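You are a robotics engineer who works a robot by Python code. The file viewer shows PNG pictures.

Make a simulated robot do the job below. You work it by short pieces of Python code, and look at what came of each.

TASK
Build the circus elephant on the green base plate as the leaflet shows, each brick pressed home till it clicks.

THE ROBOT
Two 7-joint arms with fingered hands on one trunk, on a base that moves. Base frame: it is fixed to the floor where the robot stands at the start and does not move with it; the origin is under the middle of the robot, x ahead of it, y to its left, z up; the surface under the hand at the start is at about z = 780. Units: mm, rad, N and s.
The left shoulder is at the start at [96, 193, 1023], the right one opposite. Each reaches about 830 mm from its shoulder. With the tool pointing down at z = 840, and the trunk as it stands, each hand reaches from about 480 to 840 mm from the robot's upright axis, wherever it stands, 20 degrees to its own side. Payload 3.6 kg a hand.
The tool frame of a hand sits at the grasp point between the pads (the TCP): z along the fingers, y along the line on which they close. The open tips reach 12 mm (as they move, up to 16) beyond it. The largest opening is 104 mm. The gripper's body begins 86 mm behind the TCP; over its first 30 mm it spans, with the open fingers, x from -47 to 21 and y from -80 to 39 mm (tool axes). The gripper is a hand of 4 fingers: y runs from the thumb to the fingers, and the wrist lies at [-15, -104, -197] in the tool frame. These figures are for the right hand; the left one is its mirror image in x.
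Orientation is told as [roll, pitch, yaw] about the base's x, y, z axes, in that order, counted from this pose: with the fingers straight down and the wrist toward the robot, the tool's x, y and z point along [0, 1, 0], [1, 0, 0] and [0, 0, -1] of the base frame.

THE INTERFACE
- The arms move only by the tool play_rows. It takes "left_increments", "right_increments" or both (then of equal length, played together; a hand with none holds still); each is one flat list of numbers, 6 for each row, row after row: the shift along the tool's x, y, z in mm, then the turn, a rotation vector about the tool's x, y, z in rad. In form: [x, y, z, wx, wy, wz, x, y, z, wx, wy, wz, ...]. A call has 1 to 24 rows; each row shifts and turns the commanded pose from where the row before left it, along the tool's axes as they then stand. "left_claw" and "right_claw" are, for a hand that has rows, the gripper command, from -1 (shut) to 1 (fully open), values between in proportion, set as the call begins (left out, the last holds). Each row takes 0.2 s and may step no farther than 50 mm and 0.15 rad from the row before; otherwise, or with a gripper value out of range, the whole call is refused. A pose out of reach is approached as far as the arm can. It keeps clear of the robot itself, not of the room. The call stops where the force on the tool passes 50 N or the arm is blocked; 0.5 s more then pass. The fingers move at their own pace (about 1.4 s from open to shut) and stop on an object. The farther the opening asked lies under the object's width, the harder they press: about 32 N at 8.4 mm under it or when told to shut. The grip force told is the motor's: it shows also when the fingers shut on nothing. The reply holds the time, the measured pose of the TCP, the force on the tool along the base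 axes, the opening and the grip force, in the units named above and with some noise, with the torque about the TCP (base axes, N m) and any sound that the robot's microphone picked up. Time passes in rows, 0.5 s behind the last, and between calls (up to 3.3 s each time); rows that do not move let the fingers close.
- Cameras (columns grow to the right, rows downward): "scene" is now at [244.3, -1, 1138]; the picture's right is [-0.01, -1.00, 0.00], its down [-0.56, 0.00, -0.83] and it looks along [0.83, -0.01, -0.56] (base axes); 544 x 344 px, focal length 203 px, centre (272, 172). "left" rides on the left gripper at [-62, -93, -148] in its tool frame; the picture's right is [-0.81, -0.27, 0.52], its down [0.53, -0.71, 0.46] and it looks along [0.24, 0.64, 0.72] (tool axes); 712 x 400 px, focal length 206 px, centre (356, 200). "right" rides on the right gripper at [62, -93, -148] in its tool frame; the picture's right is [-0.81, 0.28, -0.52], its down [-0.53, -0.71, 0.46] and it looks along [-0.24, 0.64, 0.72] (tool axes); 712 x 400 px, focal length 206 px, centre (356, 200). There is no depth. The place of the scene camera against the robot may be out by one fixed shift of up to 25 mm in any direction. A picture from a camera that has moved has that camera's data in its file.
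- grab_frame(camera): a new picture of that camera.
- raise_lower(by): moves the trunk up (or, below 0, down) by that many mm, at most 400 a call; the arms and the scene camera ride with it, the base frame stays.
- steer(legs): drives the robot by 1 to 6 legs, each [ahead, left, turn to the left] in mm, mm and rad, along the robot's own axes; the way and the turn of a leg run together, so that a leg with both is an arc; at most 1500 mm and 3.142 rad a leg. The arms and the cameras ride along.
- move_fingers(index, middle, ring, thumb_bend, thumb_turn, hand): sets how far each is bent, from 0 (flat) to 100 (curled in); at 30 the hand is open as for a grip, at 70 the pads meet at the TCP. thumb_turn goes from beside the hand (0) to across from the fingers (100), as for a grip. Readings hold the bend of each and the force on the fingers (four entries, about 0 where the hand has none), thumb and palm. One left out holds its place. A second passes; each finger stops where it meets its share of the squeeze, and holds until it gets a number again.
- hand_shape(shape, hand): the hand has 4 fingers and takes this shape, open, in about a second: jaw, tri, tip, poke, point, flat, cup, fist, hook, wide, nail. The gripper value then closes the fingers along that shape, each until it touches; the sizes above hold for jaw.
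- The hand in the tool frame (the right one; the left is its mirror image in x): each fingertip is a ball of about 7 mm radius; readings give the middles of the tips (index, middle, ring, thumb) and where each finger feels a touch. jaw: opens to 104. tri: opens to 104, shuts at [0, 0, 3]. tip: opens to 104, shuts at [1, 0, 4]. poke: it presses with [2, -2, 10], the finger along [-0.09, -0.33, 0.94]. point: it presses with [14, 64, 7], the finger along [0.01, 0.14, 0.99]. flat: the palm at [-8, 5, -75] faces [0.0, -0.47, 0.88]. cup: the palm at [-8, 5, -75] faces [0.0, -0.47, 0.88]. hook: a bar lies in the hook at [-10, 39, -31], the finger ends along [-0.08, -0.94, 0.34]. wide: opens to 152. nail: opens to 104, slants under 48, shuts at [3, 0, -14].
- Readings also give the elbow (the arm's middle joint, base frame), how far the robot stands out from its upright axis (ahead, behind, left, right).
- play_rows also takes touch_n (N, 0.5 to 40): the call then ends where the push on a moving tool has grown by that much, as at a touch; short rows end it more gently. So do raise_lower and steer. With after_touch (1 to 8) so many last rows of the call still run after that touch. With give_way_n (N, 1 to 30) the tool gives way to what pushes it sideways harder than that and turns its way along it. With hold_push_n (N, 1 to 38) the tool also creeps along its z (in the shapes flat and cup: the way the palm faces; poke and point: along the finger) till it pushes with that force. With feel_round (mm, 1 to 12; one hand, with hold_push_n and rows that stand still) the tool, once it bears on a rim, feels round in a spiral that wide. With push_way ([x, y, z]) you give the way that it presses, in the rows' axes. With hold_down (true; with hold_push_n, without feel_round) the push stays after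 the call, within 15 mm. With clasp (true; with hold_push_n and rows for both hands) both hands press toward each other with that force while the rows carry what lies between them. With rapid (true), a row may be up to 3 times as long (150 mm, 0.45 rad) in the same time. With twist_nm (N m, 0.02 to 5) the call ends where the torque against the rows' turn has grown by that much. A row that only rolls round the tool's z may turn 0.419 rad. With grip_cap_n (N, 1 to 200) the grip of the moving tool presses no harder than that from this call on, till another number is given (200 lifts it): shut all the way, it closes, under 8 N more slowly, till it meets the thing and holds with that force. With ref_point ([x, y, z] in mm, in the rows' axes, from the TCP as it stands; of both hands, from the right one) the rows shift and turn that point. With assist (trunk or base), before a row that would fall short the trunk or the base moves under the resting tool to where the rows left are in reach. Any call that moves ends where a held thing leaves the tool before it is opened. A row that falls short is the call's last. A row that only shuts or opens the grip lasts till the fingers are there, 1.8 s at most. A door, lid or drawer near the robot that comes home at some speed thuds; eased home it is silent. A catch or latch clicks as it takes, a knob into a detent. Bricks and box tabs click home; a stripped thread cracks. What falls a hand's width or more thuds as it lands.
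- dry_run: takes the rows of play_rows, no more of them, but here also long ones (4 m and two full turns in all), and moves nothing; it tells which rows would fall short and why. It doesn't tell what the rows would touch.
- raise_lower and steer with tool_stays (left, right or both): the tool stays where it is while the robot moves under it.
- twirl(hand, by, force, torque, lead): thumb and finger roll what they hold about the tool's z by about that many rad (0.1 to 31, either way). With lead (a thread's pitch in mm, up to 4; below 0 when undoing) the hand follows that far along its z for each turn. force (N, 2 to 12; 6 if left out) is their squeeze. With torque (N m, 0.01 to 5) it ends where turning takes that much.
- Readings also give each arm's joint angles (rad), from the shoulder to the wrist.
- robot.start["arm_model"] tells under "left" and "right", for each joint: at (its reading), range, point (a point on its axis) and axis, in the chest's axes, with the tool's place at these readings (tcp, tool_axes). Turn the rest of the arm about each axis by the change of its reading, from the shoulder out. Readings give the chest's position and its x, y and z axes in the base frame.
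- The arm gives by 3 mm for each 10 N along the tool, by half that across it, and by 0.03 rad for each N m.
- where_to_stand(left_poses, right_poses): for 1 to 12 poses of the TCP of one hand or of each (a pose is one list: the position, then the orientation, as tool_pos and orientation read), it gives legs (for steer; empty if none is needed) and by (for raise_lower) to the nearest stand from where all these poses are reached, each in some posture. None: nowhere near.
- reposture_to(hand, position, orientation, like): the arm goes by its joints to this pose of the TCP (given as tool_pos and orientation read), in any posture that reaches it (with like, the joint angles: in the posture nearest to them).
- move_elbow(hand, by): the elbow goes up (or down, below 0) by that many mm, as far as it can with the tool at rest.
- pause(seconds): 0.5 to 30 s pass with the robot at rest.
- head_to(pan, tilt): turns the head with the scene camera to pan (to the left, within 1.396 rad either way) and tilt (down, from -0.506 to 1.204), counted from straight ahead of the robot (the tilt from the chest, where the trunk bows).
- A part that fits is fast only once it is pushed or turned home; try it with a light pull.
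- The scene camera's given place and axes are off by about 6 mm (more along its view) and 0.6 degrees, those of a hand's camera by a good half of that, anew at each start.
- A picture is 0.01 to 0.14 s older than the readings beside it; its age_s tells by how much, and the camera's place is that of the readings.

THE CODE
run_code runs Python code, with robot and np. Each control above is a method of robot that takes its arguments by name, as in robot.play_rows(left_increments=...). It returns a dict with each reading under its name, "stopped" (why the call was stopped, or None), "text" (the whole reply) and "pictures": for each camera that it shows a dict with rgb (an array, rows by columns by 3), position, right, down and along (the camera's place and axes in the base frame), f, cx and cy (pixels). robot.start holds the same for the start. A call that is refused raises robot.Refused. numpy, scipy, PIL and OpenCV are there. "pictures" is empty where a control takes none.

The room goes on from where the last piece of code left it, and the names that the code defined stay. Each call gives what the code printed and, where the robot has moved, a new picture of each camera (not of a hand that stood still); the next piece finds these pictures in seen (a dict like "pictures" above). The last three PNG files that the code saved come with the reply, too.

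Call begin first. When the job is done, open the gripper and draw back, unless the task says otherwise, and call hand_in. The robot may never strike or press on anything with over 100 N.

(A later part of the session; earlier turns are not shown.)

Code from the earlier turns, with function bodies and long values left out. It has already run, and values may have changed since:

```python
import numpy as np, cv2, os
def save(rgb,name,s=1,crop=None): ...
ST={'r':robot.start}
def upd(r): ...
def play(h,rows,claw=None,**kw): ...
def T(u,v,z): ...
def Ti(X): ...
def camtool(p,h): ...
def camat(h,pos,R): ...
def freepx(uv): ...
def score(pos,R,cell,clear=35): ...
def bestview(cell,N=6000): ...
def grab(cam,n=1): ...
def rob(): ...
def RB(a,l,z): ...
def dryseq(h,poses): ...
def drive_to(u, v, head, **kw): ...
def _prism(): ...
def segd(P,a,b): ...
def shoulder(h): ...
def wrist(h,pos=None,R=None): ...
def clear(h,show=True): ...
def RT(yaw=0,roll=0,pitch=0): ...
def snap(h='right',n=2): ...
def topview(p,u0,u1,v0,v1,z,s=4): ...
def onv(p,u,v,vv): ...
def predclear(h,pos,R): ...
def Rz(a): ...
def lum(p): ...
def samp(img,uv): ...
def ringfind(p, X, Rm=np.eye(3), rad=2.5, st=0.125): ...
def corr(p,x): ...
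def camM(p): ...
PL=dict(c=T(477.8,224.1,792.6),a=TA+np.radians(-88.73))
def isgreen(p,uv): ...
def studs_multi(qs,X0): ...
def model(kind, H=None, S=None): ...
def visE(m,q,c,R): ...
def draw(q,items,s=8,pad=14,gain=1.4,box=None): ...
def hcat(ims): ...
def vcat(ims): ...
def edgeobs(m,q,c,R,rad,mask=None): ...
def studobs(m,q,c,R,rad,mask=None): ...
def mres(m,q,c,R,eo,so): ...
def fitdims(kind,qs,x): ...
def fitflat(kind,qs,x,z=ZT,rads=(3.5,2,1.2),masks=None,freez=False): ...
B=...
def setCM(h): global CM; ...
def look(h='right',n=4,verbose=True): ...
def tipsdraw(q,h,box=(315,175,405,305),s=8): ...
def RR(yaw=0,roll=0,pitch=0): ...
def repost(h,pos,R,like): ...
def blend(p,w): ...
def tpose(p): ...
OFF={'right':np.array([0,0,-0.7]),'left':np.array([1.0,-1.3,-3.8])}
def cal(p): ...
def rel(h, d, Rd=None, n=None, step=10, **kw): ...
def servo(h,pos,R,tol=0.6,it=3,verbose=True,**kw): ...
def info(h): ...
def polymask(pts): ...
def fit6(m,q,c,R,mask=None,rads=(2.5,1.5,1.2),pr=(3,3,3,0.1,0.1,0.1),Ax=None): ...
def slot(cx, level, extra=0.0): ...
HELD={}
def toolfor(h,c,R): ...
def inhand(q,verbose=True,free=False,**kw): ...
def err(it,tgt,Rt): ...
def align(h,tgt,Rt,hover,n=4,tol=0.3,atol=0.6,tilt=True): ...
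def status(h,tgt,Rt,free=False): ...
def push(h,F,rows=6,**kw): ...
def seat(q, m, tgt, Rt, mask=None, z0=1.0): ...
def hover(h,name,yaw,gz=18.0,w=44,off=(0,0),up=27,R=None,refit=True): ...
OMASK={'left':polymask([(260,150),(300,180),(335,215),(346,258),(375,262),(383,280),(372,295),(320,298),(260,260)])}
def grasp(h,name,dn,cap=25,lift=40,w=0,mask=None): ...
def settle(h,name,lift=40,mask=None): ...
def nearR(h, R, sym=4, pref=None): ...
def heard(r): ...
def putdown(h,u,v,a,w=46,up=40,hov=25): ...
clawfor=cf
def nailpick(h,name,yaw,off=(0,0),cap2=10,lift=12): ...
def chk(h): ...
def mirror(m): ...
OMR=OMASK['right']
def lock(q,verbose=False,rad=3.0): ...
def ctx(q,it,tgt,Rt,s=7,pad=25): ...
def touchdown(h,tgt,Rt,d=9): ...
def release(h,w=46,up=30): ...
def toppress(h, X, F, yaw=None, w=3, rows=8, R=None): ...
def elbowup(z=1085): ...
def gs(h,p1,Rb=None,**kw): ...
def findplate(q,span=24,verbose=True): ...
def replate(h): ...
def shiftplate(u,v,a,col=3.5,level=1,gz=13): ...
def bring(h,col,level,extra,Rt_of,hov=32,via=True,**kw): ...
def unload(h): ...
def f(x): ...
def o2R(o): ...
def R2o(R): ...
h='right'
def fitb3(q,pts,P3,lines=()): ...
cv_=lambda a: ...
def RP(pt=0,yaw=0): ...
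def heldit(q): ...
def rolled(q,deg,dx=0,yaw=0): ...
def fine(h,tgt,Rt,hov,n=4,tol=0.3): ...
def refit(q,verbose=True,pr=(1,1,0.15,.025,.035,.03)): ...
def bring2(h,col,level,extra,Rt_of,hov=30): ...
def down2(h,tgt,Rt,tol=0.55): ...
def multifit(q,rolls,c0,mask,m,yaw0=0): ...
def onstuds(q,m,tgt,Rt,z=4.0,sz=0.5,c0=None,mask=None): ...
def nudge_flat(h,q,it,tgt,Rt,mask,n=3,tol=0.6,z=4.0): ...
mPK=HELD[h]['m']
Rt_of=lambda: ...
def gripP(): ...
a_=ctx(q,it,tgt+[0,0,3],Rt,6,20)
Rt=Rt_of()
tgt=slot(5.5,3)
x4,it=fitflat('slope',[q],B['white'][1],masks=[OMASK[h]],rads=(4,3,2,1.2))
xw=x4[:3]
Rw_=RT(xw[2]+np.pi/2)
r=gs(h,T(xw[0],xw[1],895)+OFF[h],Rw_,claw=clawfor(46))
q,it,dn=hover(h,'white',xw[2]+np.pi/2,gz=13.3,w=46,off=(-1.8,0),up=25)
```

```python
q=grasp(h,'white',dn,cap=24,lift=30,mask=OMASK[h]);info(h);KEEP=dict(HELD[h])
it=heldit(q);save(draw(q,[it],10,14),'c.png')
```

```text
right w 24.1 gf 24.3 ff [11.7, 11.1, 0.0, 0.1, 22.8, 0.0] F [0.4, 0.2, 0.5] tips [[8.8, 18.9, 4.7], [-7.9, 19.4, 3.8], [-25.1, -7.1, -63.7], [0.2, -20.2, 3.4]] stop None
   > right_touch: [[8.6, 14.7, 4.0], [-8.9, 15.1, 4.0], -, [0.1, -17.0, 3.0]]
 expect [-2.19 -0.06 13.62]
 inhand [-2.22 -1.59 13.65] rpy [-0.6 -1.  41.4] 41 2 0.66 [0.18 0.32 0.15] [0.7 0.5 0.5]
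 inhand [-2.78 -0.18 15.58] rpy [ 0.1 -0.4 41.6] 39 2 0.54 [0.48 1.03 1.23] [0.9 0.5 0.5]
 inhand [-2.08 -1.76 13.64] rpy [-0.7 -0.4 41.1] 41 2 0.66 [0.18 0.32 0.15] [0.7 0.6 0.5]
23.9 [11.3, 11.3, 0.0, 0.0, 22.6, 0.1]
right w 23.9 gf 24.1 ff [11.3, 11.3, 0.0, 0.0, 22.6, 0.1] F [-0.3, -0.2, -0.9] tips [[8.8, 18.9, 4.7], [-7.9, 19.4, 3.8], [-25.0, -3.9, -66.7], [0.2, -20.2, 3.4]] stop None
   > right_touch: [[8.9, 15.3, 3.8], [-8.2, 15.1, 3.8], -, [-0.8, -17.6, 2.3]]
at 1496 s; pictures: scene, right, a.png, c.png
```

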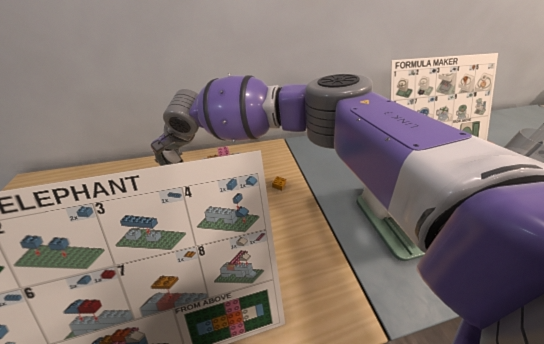

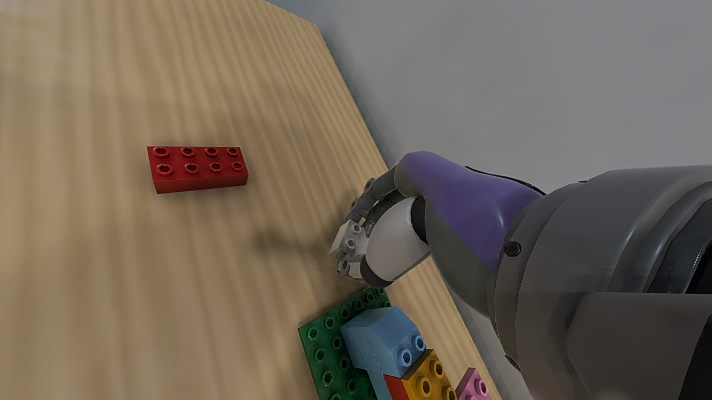

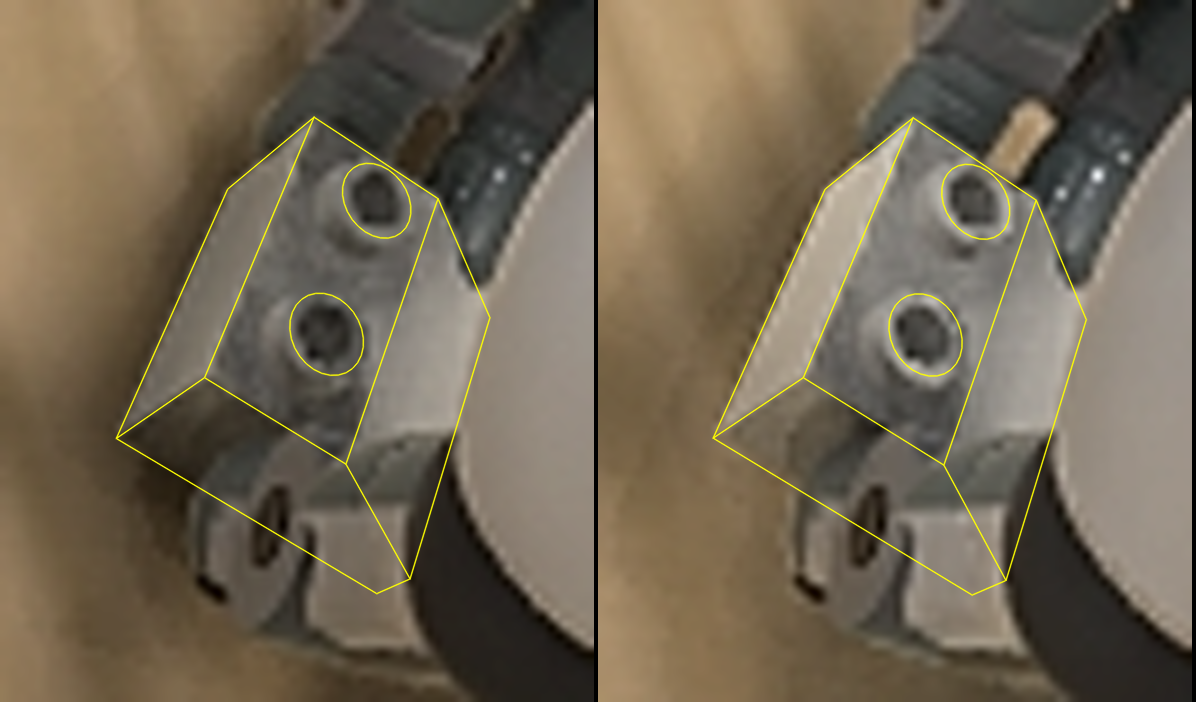

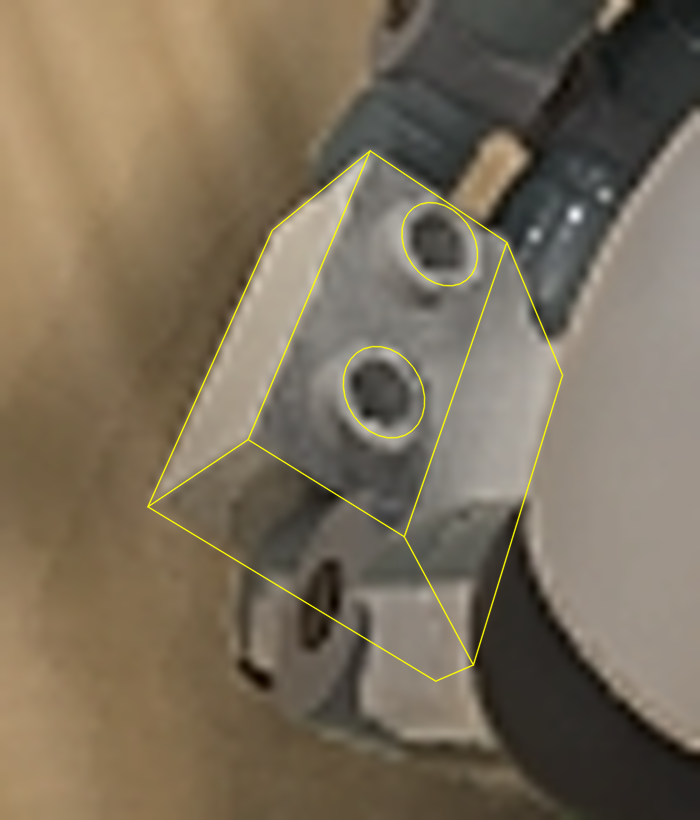

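```python
r=rel(h,[0,0,70],step=10)
Rt_of=lambda:Rz(PL['a'])
q,it,tgt,Rt=bring2(h,7.5+2/16,3,0,Rt_of,hov=32);KEEP=dict(HELD[h])
tgt=slot(7.5,3)
save(ctx(q,it,tgt,Rt,8,25),'a.png');info(h)
```

```text
[476.7 184.3 891.3] [ 0.01 -0.02  0.07] {'el': array([ 231.,  -85., 1134.]), 'D': 431, 'leaf': [224, 128, 147, 152], 'mix': [205, 202]}
sh [ -46.   54. 1101.] el [ 230.  -93. 1107.] wr [ 370.  161. 1084.] tcp [477.5 185.2 889.4] {'leaf': [223, 133, 151, 151], 'mix': [178, 178, 312, 376]}
 grip 23.4 [11.4, 12.0, 0.1, 0.1, 23.5, 0.0] []
plate 19 [472.66 224.98 792.6 ] -87.85
 refit [0.47 0.15 0.02] [-0.5  0.4 -0.1] 42 2 0.75
 fine 18 [ 0.28  1.95 31.75] [0.8 0.2 0.1]
 fine 17 [-0.56 -1.19  7.05] [-0.3  0.   0. ]
 fine 18 [-0.26 -0.    8.09] [ 0.1 -0.2  0. ]
 refit [0.57 0.12 0.02] [-0.7  0.5 -0.3] 43 2 0.55
(array([-0.36, -0.03,  8.1 ]), array([ 0.29, -0.08,  0.22]))
right w 23.4 gf 24.0 ff [11.9, 11.2, 0.0, 0.0, 23.2, 0.0] F [0.9, 0.0, -0.3] tips [[8.8, 18.9, 4.7], [-8.0, 19.6, 3.8], [-25.0, -3.9, -66.7], [1.6, -21.3, 3.3]] stop None
   > right_touch: [[9.2, 14.7, 3.7], [-7.8, 13.7, 3.3], -, [0.6, -17.7, 3.1]]
at 1505 s; pictures: scene, right, a.png
```

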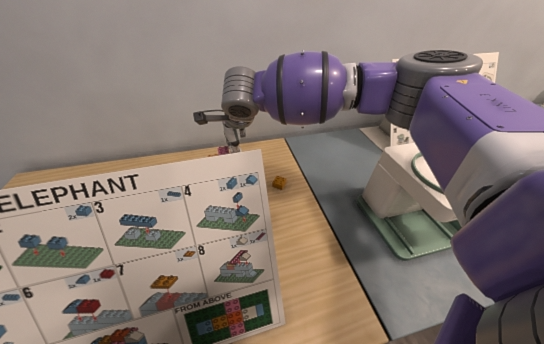

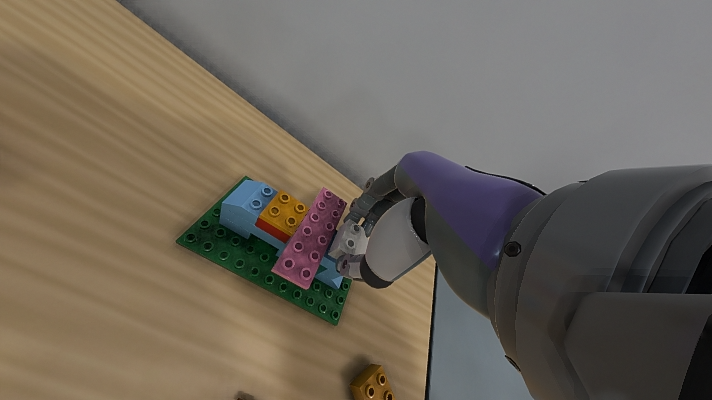

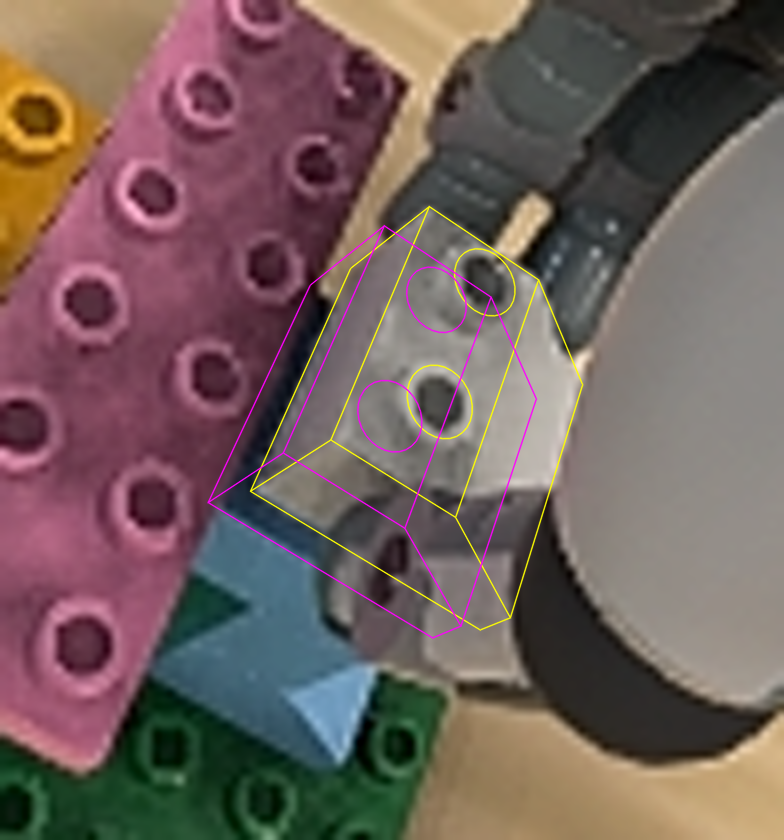

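```python
r=rel(h,[0,0,-2.7],n=4,touch_n=2.5);print(r['stopped'])
def close_in(h,tgt,Rt,z=5.3,x=0.15,n=4,tol=0.45):
    for i in range(n+1):
        q=look(h,4,False);it=heldit(q);e,ea=err(it,tgt,Rt);print(' in',q.get('n'),e.round(2),ea.round(1),ST['r'][h+'_wrist_force'])
        if i==n or(abs(e[0]-x)<tol and abs(e[1])<tol): break
        r=rel(h,Rz(PL['a'])@[-(e[0]-x)*0.8,-e[1]*0.8,(z-e[2])*0.7],n=3)
    return q,it
q,it=close_in(h,tgt,Rt)
r=rel(h,[0,0,-6],n=12,touch_n=2.5);print(' touch',r['stopped'] is not None,heard(r))
q=replate(h);tgt=slot(7.5,3);Rt=Rt_of();it=refit(q);print(err(it,tgt,Rt))
save(ctx(q,it,tgt+[0,0,3.2],Rt,8,25),'a.png');info(h)
```

```text
None
 in 19 [1.79 0.1  4.93] [ 0.3 -0.1  0.2] [-0.3, -0.7, 0.4]
 in 19 [0.75 0.36 4.91] [ 0.3 -0.1  0.2] [0.2, 0.2, 0.5]
 in 19 [0.3  0.11 5.94] [ 0.3 -0.1  0.2] [0.4, 0.1, -0.5]
 touch True []
plate 19 [472.06 225.38 792.6 ] -87.66
 refit [-0.24  0.17  0.02] [-0.2 -0.4 -0. ] 40 2 0.69
(array([0.15, 0.36, 3.06]), array([ 0.52, -0.56, -0.01]))
right w 23.4 gf 24.1 ff [12.1, 11.6, 0.0, 0.0, 23.4, 0.1] F [0.0, -0.4, 0.7] tips [[8.8, 18.9, 4.7], [-8.0, 19.6, 3.8], [-25.0, -3.9, -66.7], [1.0, -21.8, 2.9]] stop None
   > right_touch: [[9.4, 14.9, 3.4], [-8.4, 14.0, 3.5], -, [-0.5, -16.9, 2.6]]
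at 1512 s; pictures: scene, right, a.png
```

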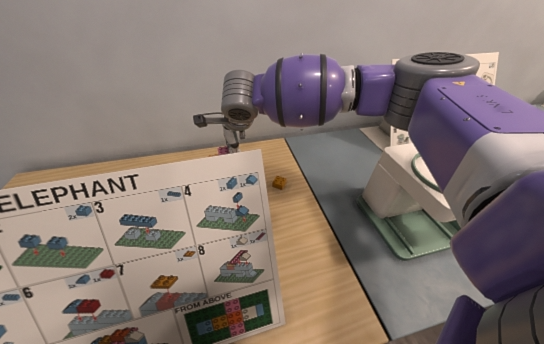

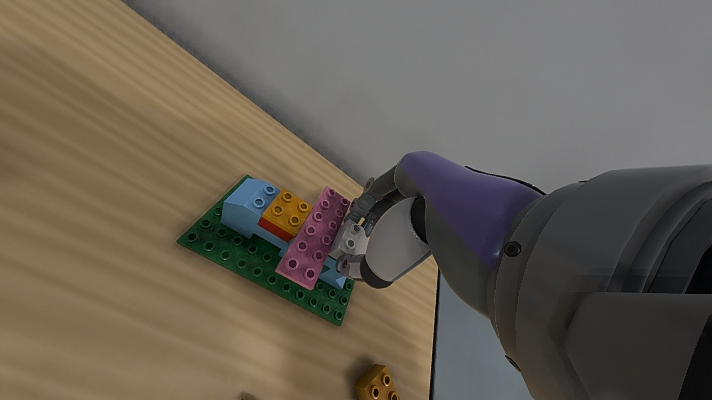

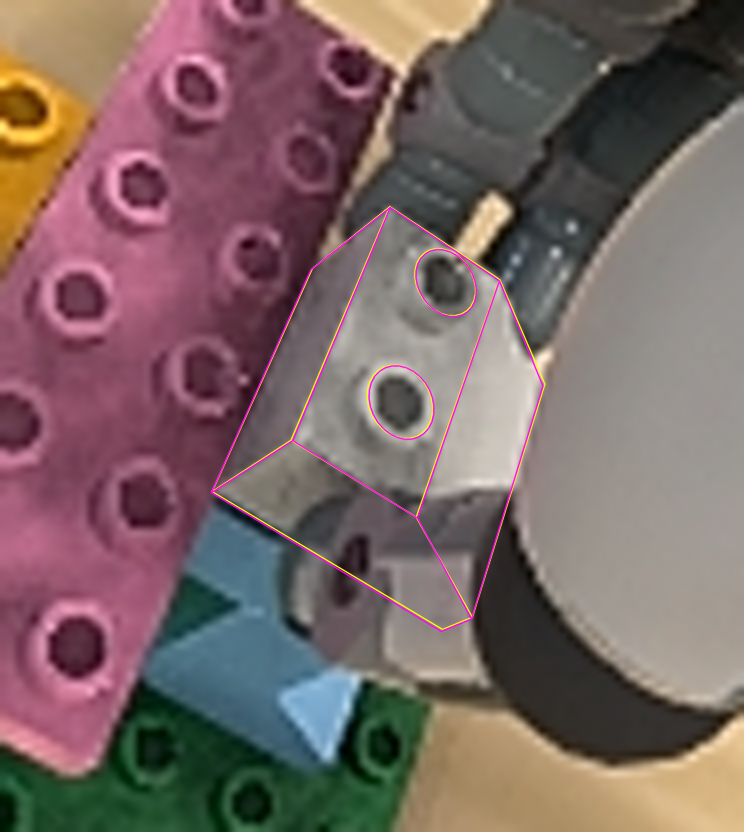

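```python
r=push(h,19,rows=8);print(heard(r))
q=look(h,5);it=seat(q,HELD[h]['m'],tgt,Rt,mask=OMR,z0=1.5)
save(ctx(q,it,tgt,Rt,8,25),'a.png')
```

```text
right w 24.2 gf 24.2 ff [14.7, 11.7, 0.0, 0.0, 26.9, 0.1] F [-4.6, -2.0, 18.7] tips [[9.0, 18.3, 3.6], [-9.2, 18.6, 2.8], [-25.0, -3.9, -66.7], [0.5, -21.3, 2.5]] stop None
   > right_touch: [[9.3, 14.7, 4.3], [-7.7, 14.2, 3.5], -, [-0.2, -17.9, 2.6]]
   > heard: click
['heard: click']
lock 18 0.02 shift [-0.37  0.4  -0.08] [0.01 0.   0.06]
 seat 18 [-0.08  0.05 -0.27] [0.  0.2 0.1] 39 2 0.84 sd z 0.31
at 1514 s; pictures: scene, right, a.png
```

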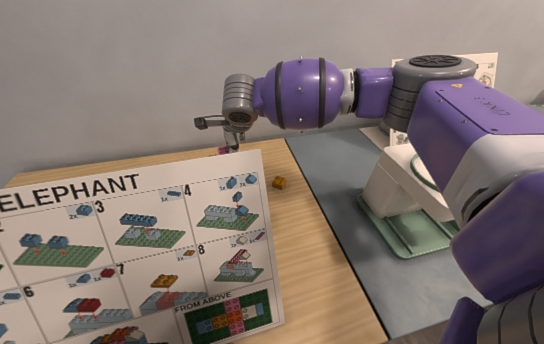

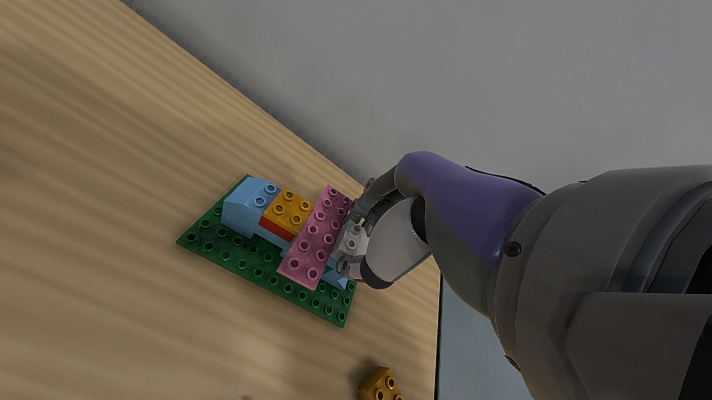

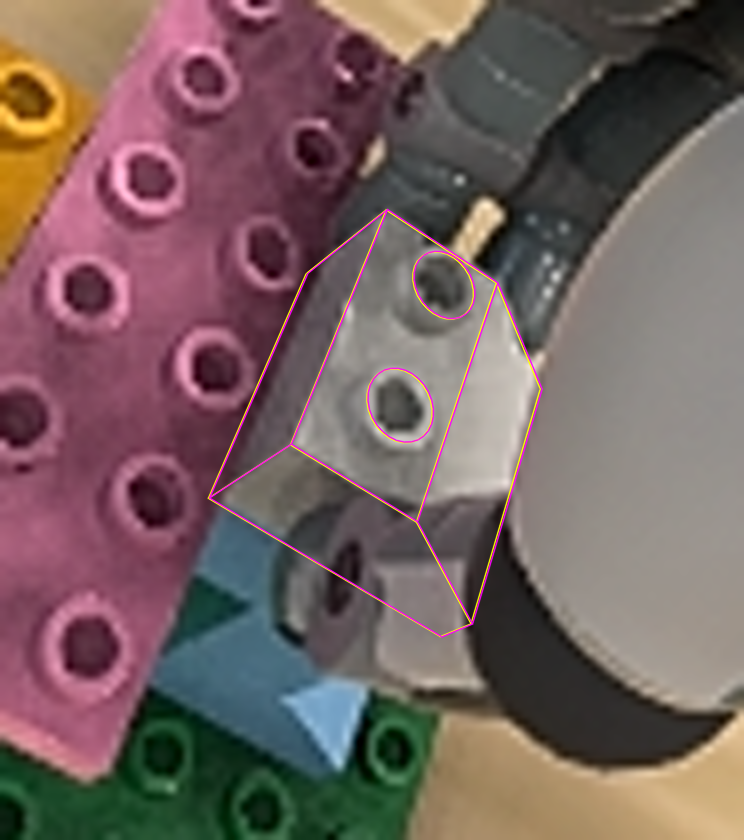

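```python
release(h,43,38)
q=replate(h);it=seat(q,model('slope'),slot(7.5,3),Rz(PL['a']),mask=OMR);save(draw(q,[it],7,30),'a.png')
xo=B['orange'][1];Ro_=RT(xo[2]+np.pi/2);print(predclear(h,T(xo[0],xo[1],800),Ro_),predclear(h,T(xo[0],xo[1],835),Ro_))
r=gs(h,T(400,170,895)+OFF[h],Ro_,claw=clawfor(46));r=gs(h,T(370,176,845)+OFF[h],Ro_)
q,it,dn=hover(h,'orange',xo[2]+np.pi/2,gz=18.3,w=46,up=24)
save(draw(q,[it],7,30),'b.png')
```

```text
unloaded [0.4 0.5 2.5]
 released [] [] [-0.2, -1.1, 0.2]
plate 15 [471.33 224.49 792.6 ] -87.29
 seat 15 [0.05 0.01 0.41] [ 1.1 -0.4  0.1] 44 2 0.74 sd z 0.41
{'el': array([ 198., -140., 1134.]), 'D': 405, 'leaf': [255, 154, 67, 101], 'mix': [196, 158]} {'el': array([ 187., -153., 1130.]), 'D': 398, 'leaf': [261, 148, 82, 90], 'mix': [192, 168]}
sh [ -45.   54. 1105.] el [ 198. -136. 1094.] wr [ 409.   65. 1092.] tcp [399.4 170.9 895.9] {'leaf': [249, 199, 168, 132], 'mix': [164, 163, 254, 224]}
sh [ -45.   54. 1105.] el [ 195. -145. 1080.] wr [ 380.   73. 1040.] tcp [369.5 176.9 843.1] {'leaf': [251, 173, 117, 109], 'mix': [150, 142, 228, 209]}
sh [ -45.   56. 1099.] el [ 179. -160. 1080.] wr [ 344.   73. 1029.] tcp [333.4 177.1 831.6] {'leaf': [257, 147, 80, 89], 'mix': [150, 136, 215, 206]}
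 hover 8 [334.5 176.9] -2.7 [ 1.7  0.9 -7.2] 0.4
 hover 8 [334.9 176.9] -2.9 [-0.2  0.3  0.6] 0.1
at 1531 s; pictures: scene, right, a.png, b.png
```

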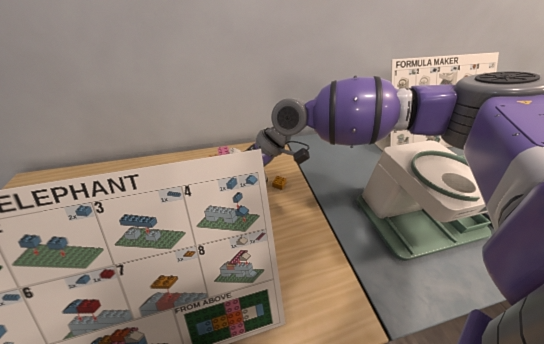

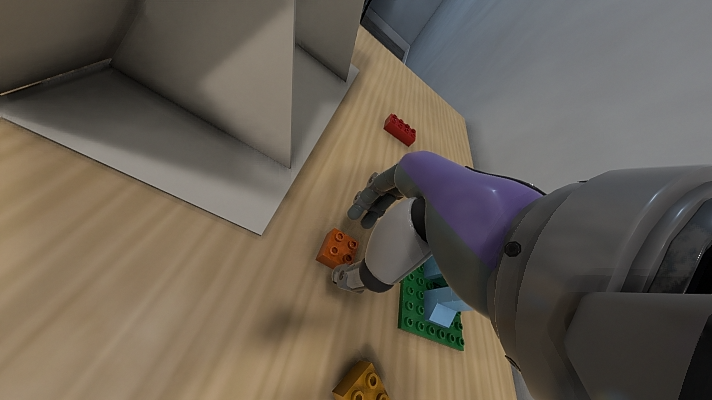

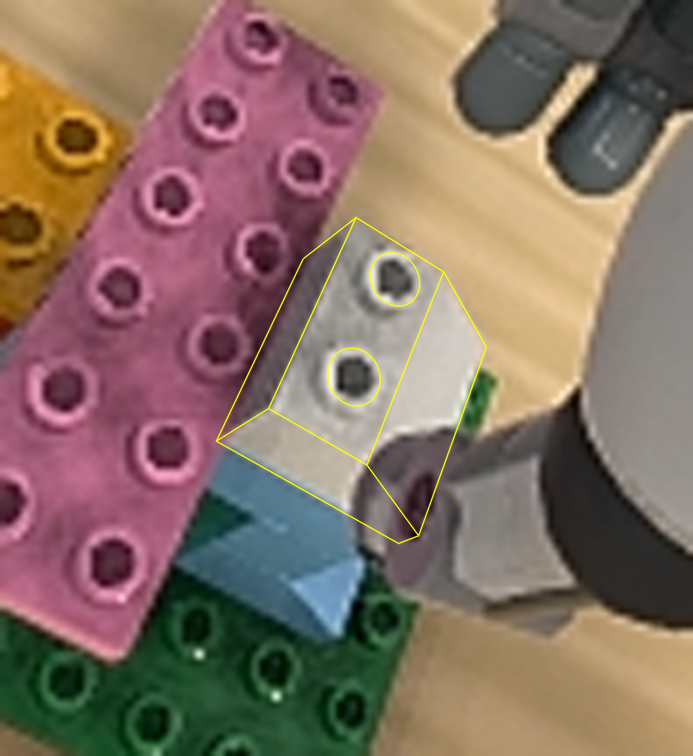

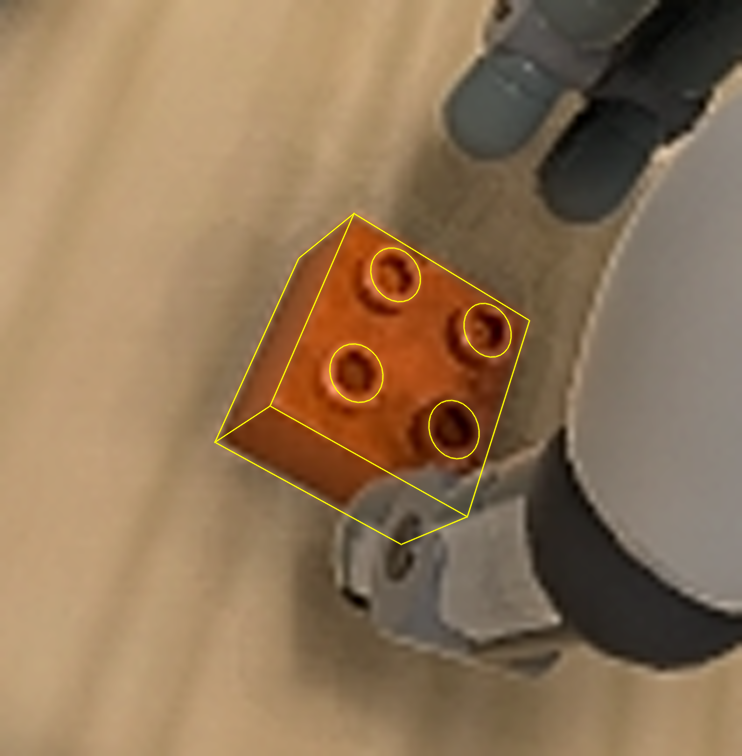

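```python
q=grasp(h,'orange',dn,cap=26,lift=30,mask=OMASK[h]);info(h);KEEP=dict(HELD[h])
r=gs(h,T(375,176,860)+OFF[h],step=10);r=gs(h,T(390,180,912)+OFF[h],step=10);chk(h)
r=upd(robot.head_to(pan=0.05,tilt=0.75))
s_=robot.grab_frame(camera='scene');save(s_['pictures']['scene']['rgb'],'b.png',3)
```

```text
right w 21.4 gf 26.1 ff [12.4, 13.1, 0.0, 0.0, 25.8, 0.1] F [0.4, 0.2, -0.5] tips [[8.7, 18.6, 4.0], [-9.3, 18.4, 3.9], [-25.2, -5.0, -65.4], [0.4, -21.0, 3.0]] stop None
   > right_touch: [[8.3, 14.3, 3.8], [-8.3, 14.2, 4.3], -, [0.2, -17.5, 2.8]]
 expect [ 0.2   0.27 18.15]
 inhand [ 0.3  -1.34 18.18] rpy [ 0.5 -1.  81.8] 35 3 0.51 [0.2  0.28 0.15] [0.7 0.5 0.5]
 inhand [-0.11 -0.78 19.13] rpy [ 0.3 -1.1 82.2] 35 4 0.79 [0.38 0.76 0.97] [0.8 0.6 0.4]
 inhand [ 0.17 -1.45 18.16] rpy [ 0.2 -1.2 82.1] 35 4 0.75 [0.21 0.3  0.15] [0.8 0.6 0.4]
21.4 [12.6, 13.4, 0.0, 0.0, 25.8, 0.1]
right w 21.4 gf 25.8 ff [12.6, 13.4, 0.0, 0.0, 25.8, 0.1] F [0.6, 0.2, -0.9] tips [[8.7, 18.6, 4.0], [-9.3, 18.4, 3.9], [-25.2, -5.0, -65.4], [0.4, -21.0, 3.0]] stop None
   > right_touch: [[9.3, 15.2, 3.9], [-8.2, 13.7, 3.9], -, [-0.1, -16.9, 2.8]]
sh [ -45.   56. 1099.] el [ 196. -146. 1085.] wr [ 386.   70. 1056.] tcp [375.3 174.8 858.7] {'leaf': [249, 179, 129, 111], 'mix': [155, 149, 234, 212]}
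sh [ -47.   54. 1102.] el [ 200. -137. 1099.] wr [ 400.   77. 1108.] tcp [389.3 181.3 911.5] {'leaf': [249, 192, 166, 119], 'mix': [168, 168, 267, 242]}
 grip 21.4 [11.2, 14.0, 0.0, 0.1, 25.1, 0.0] []
at 1543 s; pictures: scene, right, a.png, b.png
```

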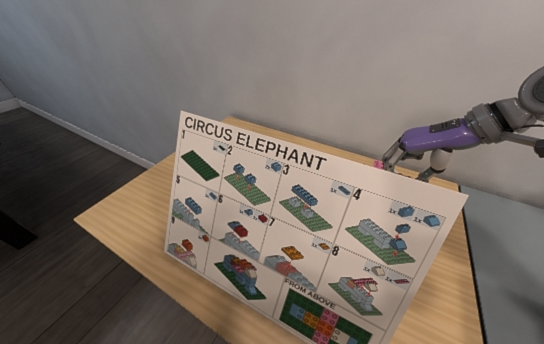

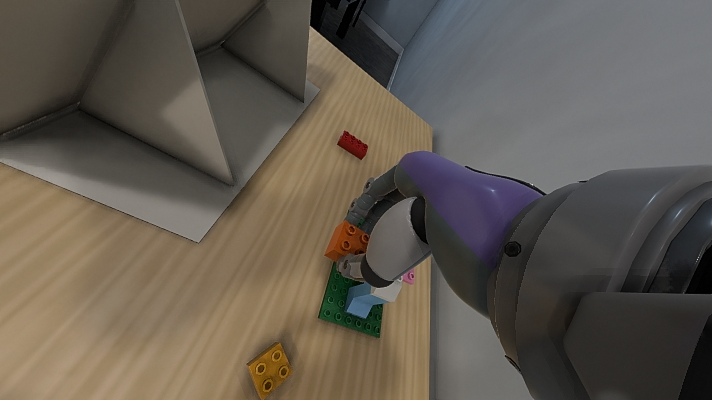

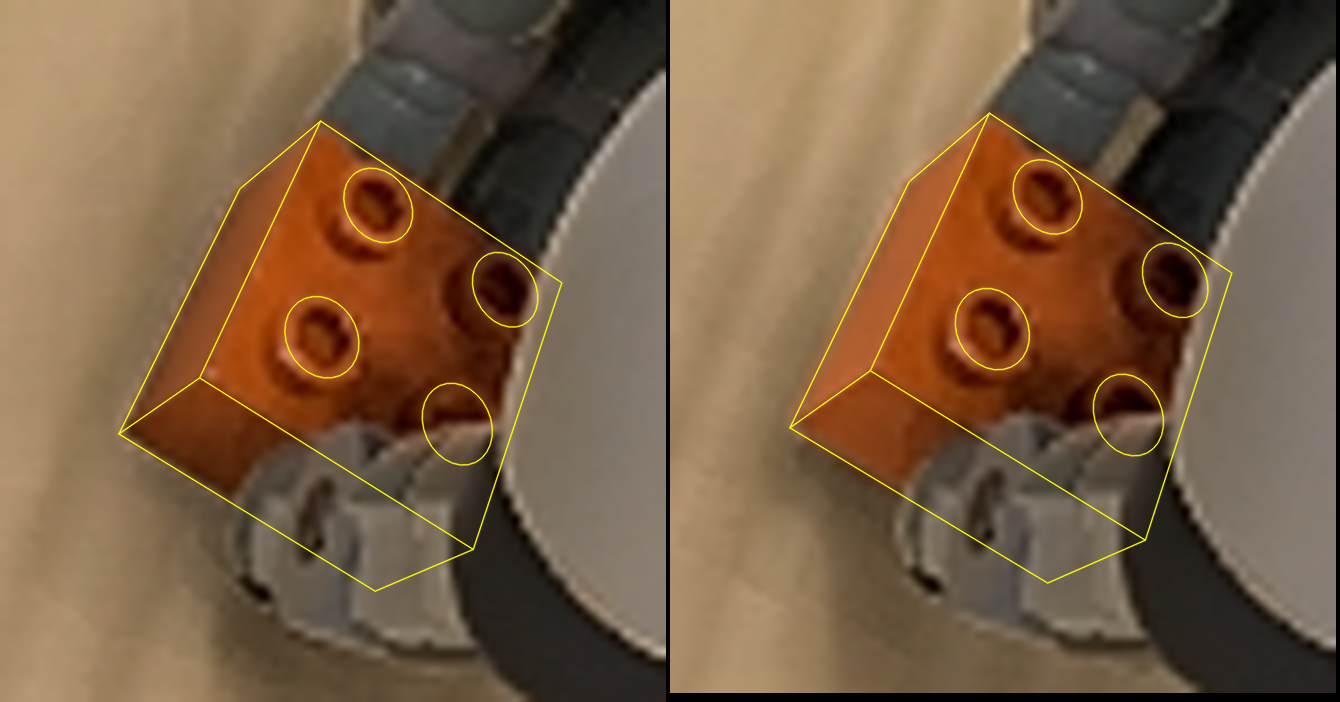

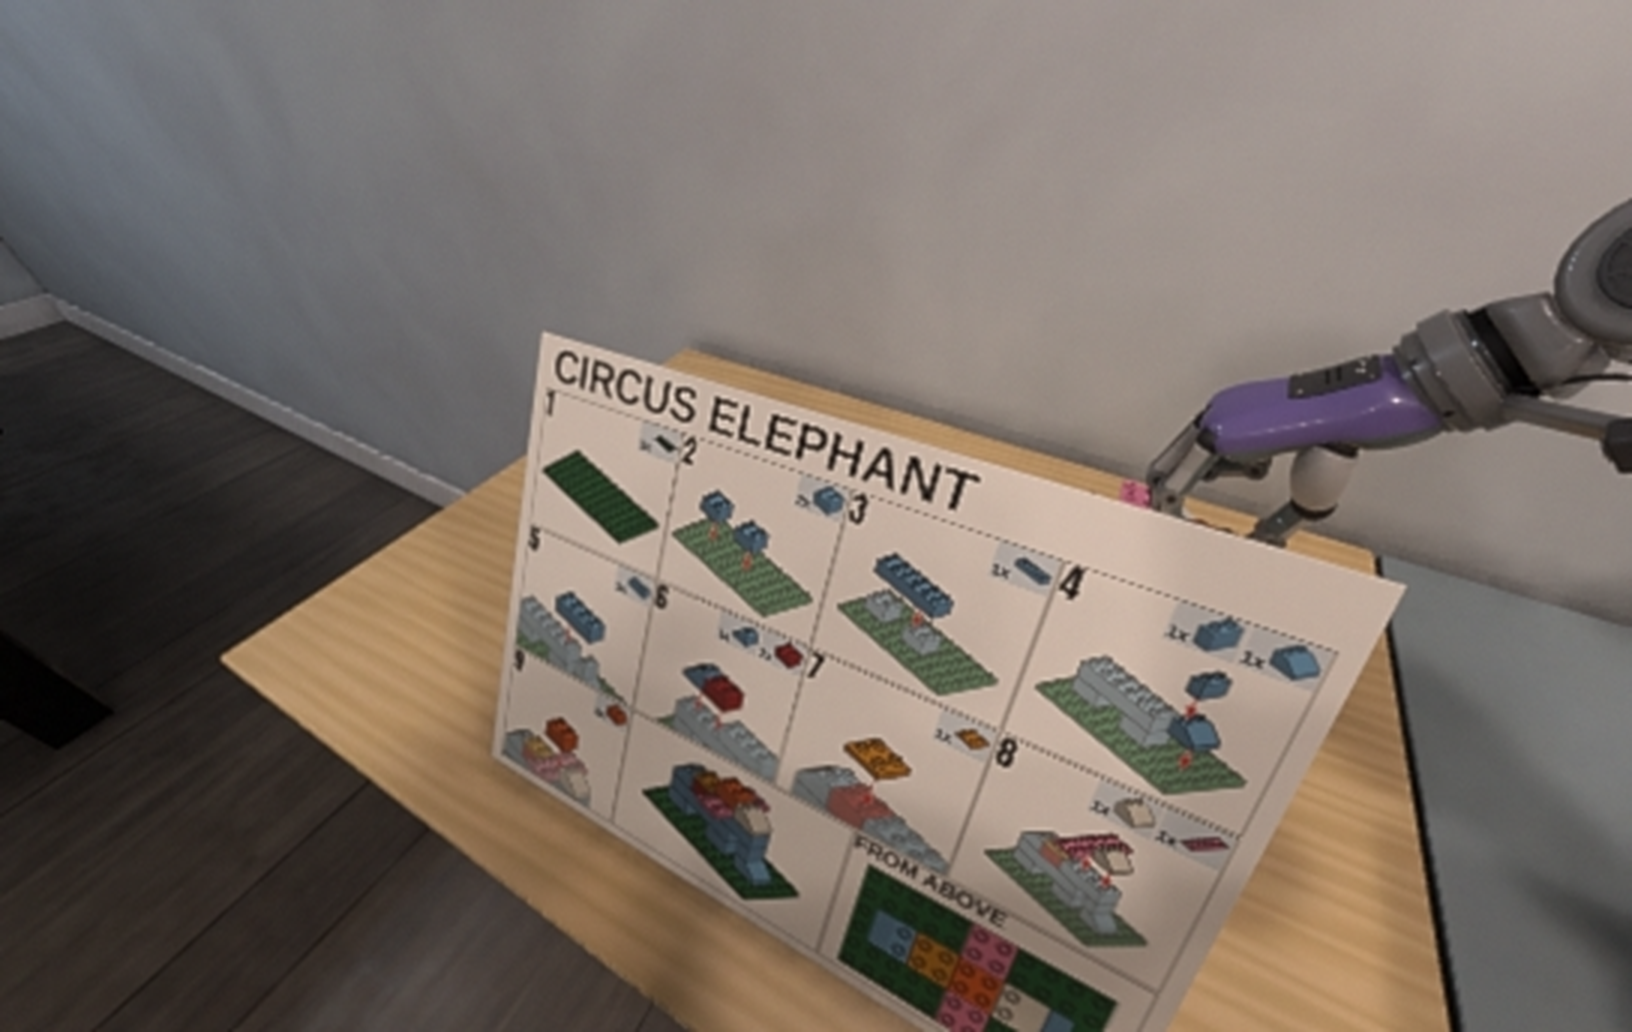

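```python
r=upd(robot.head_to(pan=-0.7,tilt=0.75))
Rt_of=lambda:Rz(PL['a'])
q,it,tgt,Rt=bring2(h,5.5-2.5/16,3,6.4,Rt_of,hov=32);KEEP=dict(HELD[h])
tgt=slot(5.5,3,6.4)
save(ctx(q,it,tgt,Rt,8,25),'a.png');info(h)
```

```text
[473.2 218.5 902.1] [0.02 0.   0.09] {'el': array([ 243.,  -68., 1094.]), 'D': 441, 'leaf': [205, 121, 150, 151], 'mix': [170, 170]}
sh [ -47.   55. 1109.] el [ 242.  -65. 1106.] wr [ 372.  190. 1098.] tcp [471.9 217.9 900.5] {'leaf': [205, 129, 157, 150], 'mix': [182, 182, 343, 408]}
 grip 21.5 [11.8, 13.5, 0.1, 0.0, 25.3, 0.1] []
plate 15 [471.68 224.02 792.6 ] -87.26
 refit [-0.06 -0.65  0.02] [0.1 0.4 0.1] 33 4 0.7
 fine 15 [-0.76 -2.98 31.54] [-0.3  0.2  0. ]
 fine 17 [0.2  0.26 8.01] [ 0.1 -0.   0.1]
 refit [ 0.09 -0.45  0.02] [-0.4  2.2 -1.5] 31 3 0.75
(array([0.04, 0.46, 8.01]), array([0.46, 1.79, 1.67]))
right w 21.4 gf 26.3 ff [11.6, 14.4, 0.0, 0.0, 26.0, 0.0] F [-0.7, 0.2, 0.3] tips [[7.8, 18.1, 4.0], [-8.7, 18.5, 3.6], [-27.1, -3.9, -66.9], [-1.7, -21.8, 2.9]] stop None
   > right_touch: [[8.0, 14.4, 4.2], [-9.2, 13.6, 4.6], -, [0.0, -16.8, 2.7]]
at 1551 s; pictures: scene, right, a.png
```

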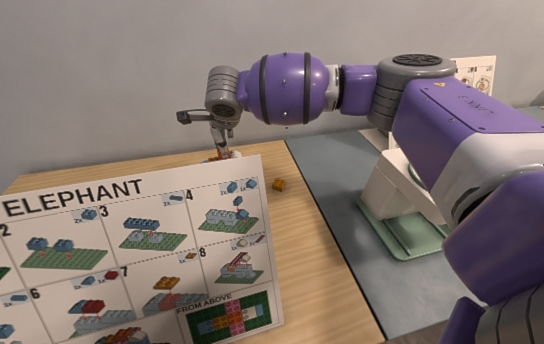

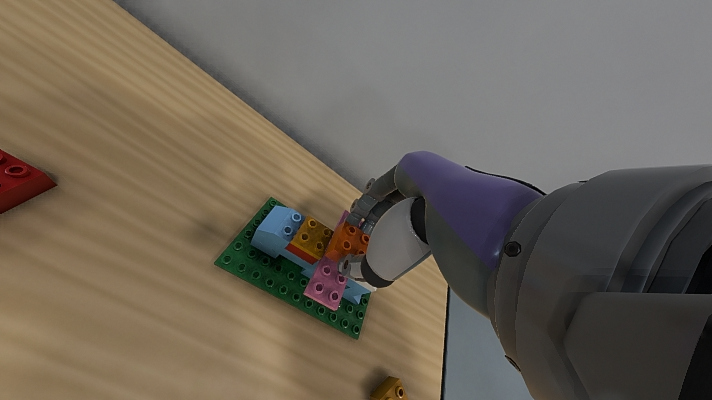

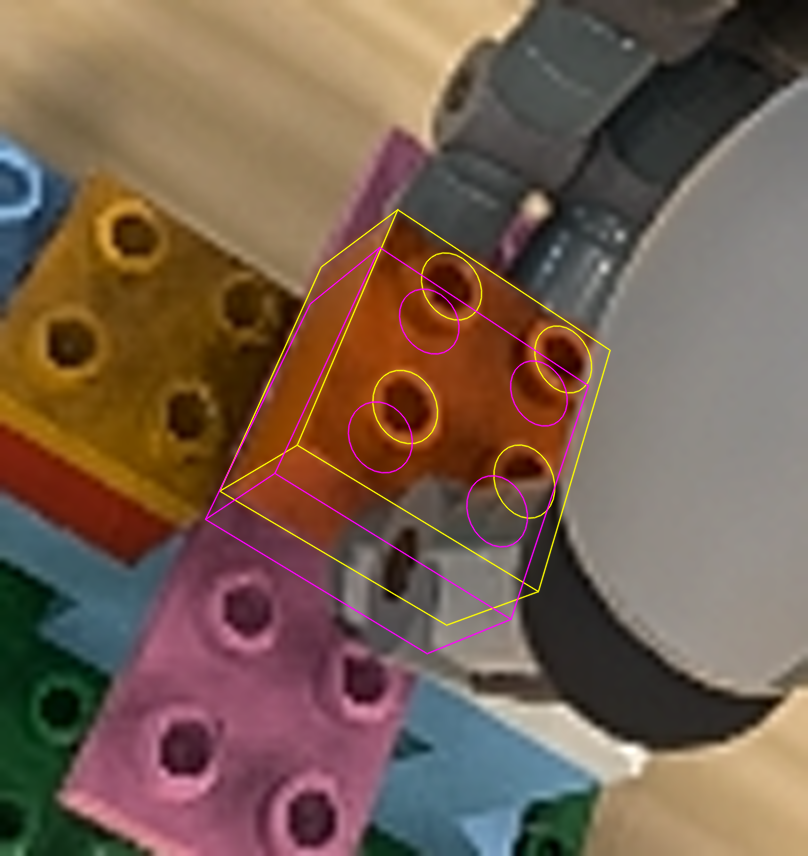

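```python
q=look(h,6);it=refit(q);print(err(it,tgt,Rt));KEEP=dict(HELD[h])
q,it=fine(h,slot(5.5-1.2/16,3,6.4),Rt,6.5,n=1,tol=0.5);it=refit(q);KEEP=dict(HELD[h])
q,it=close_in(h,tgt,Rt,z=6,x=-0.1)
r=rel(h,[0,0,-7],n=14,touch_n=2.5);print(' touch',r['stopped'] is not None,heard(r))
q=replate(h);tgt=slot(5.5,3,6.4);Rt=Rt_of();it=refit(q);print(err(it,tgt,Rt))
save(ctx(q,it,tgt+[0,0,3.2],Rt,8,25),'a.png');info(h)
```

```text
lock 17 0.07 shift [-0.14 -0.15 -0.19] [ 0.    0.   -0.01]
 refit [ 0.13 -0.02  0.02] [ 0.1  0.2 -0.3] 31 3 0.67
(array([-2.49,  0.47,  8.01]), array([0.38, 1.95, 1.91]))
 fine 17 [-1.35  0.45  8.07] [0.4 1.9 1.9]
 fine 17 [0.   0.11 7.05] [-0.2  0.1 -0.2]
 refit [-0.01  0.04  0.02] [ 0.  -1.   1.7] 33 4 0.66
 in 17 [-1.17  0.15  6.83] [-0.2 -0.9 -1.9] [-0.3, -0.6, -0.2]
 in 15 [-1.31  0.13  5.97] [-0.3 -0.9 -1.9] [-0.6, -1.1, -0.4]
 in 16 [0.03 0.83 5.67] [-0.2 -0.9 -1.9] [0.7, 0.1, 0.2]
 in 16 [-0.29 -0.05  5.83] [-0.3 -0.9 -1.8] [0.0, -0.5, 0.5]
 touch True []
plate 17 [471.8  223.85 792.6 ] -87.64
 refit [-0.3   0.03  0.01] [-0.3 -0.5 -0.4] 31 4 0.65
(array([ 0.05, -0.04,  3.65]), array([ 0.1 , -1.47, -1.04]))
right w 21.4 gf 26.2 ff [11.9, 13.7, 0.0, 0.0, 25.8, 0.1] F [-1.0, -0.7, 1.4] tips [[7.8, 18.1, 4.0], [-8.7, 18.5, 3.6], [-27.1, -3.9, -66.9], [0.1, -21.5, 3.2]] stop None
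   > right_touch: [[7.6, 15.3, 2.9], [-9.3, 14.1, 4.8], -, [0.4, -17.6, 2.9]]
at 1561 s; pictures: scene, right, a.png
```

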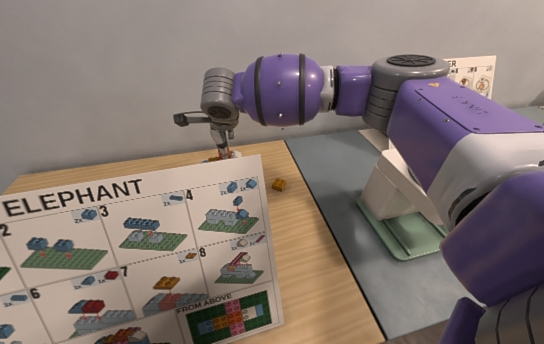

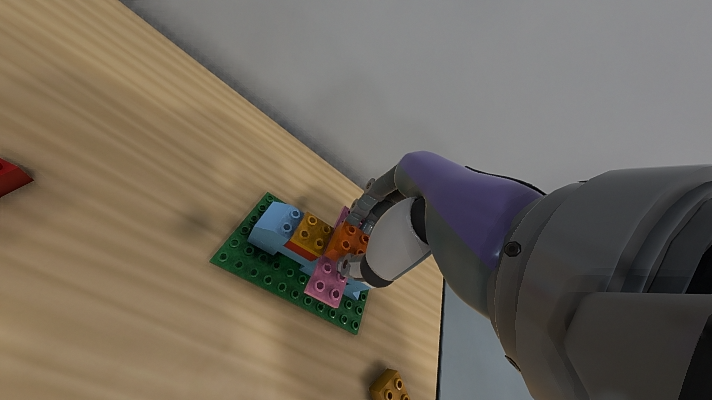

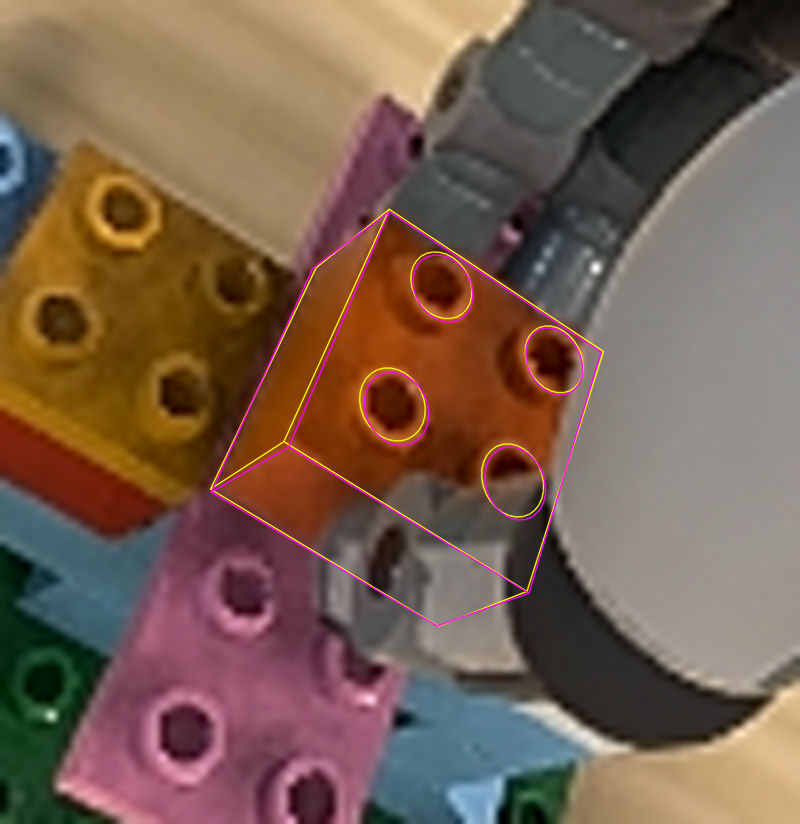

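```python
r=push(h,19,rows=8);print(heard(r))
q=look(h,5);it=seat(q,HELD[h]['m'],tgt,Rt,mask=OMR,z0=1.5)
save(ctx(q,it,tgt,Rt,8,25),'a.png')
```

```text
right w 21.6 gf 26.2 ff [12.7, 14.2, 0.0, 0.0, 28.5, 0.1] F [-2.4, -2.2, 20.6] tips [[6.8, 19.0, 2.9], [-8.7, 18.5, 3.6], [-27.1, -3.9, -66.9], [-0.9, -22.9, 2.7]] stop None
   > right_touch: [[8.4, 14.1, 3.3], [-8.8, 12.5, 3.6], -, [-1.4, -17.4, 3.0]]
   > heard: click
['heard: click']
lock 18 0.05 shift [-0.13  0.16 -0.09] [0.   0.   0.06]
 seat 18 [-0.09  0.04 -0.21] [ 0.4 -0.4  0.1] 29 2 0.7 sd z 0.5
at 1563 s; pictures: scene, right, a.png
```

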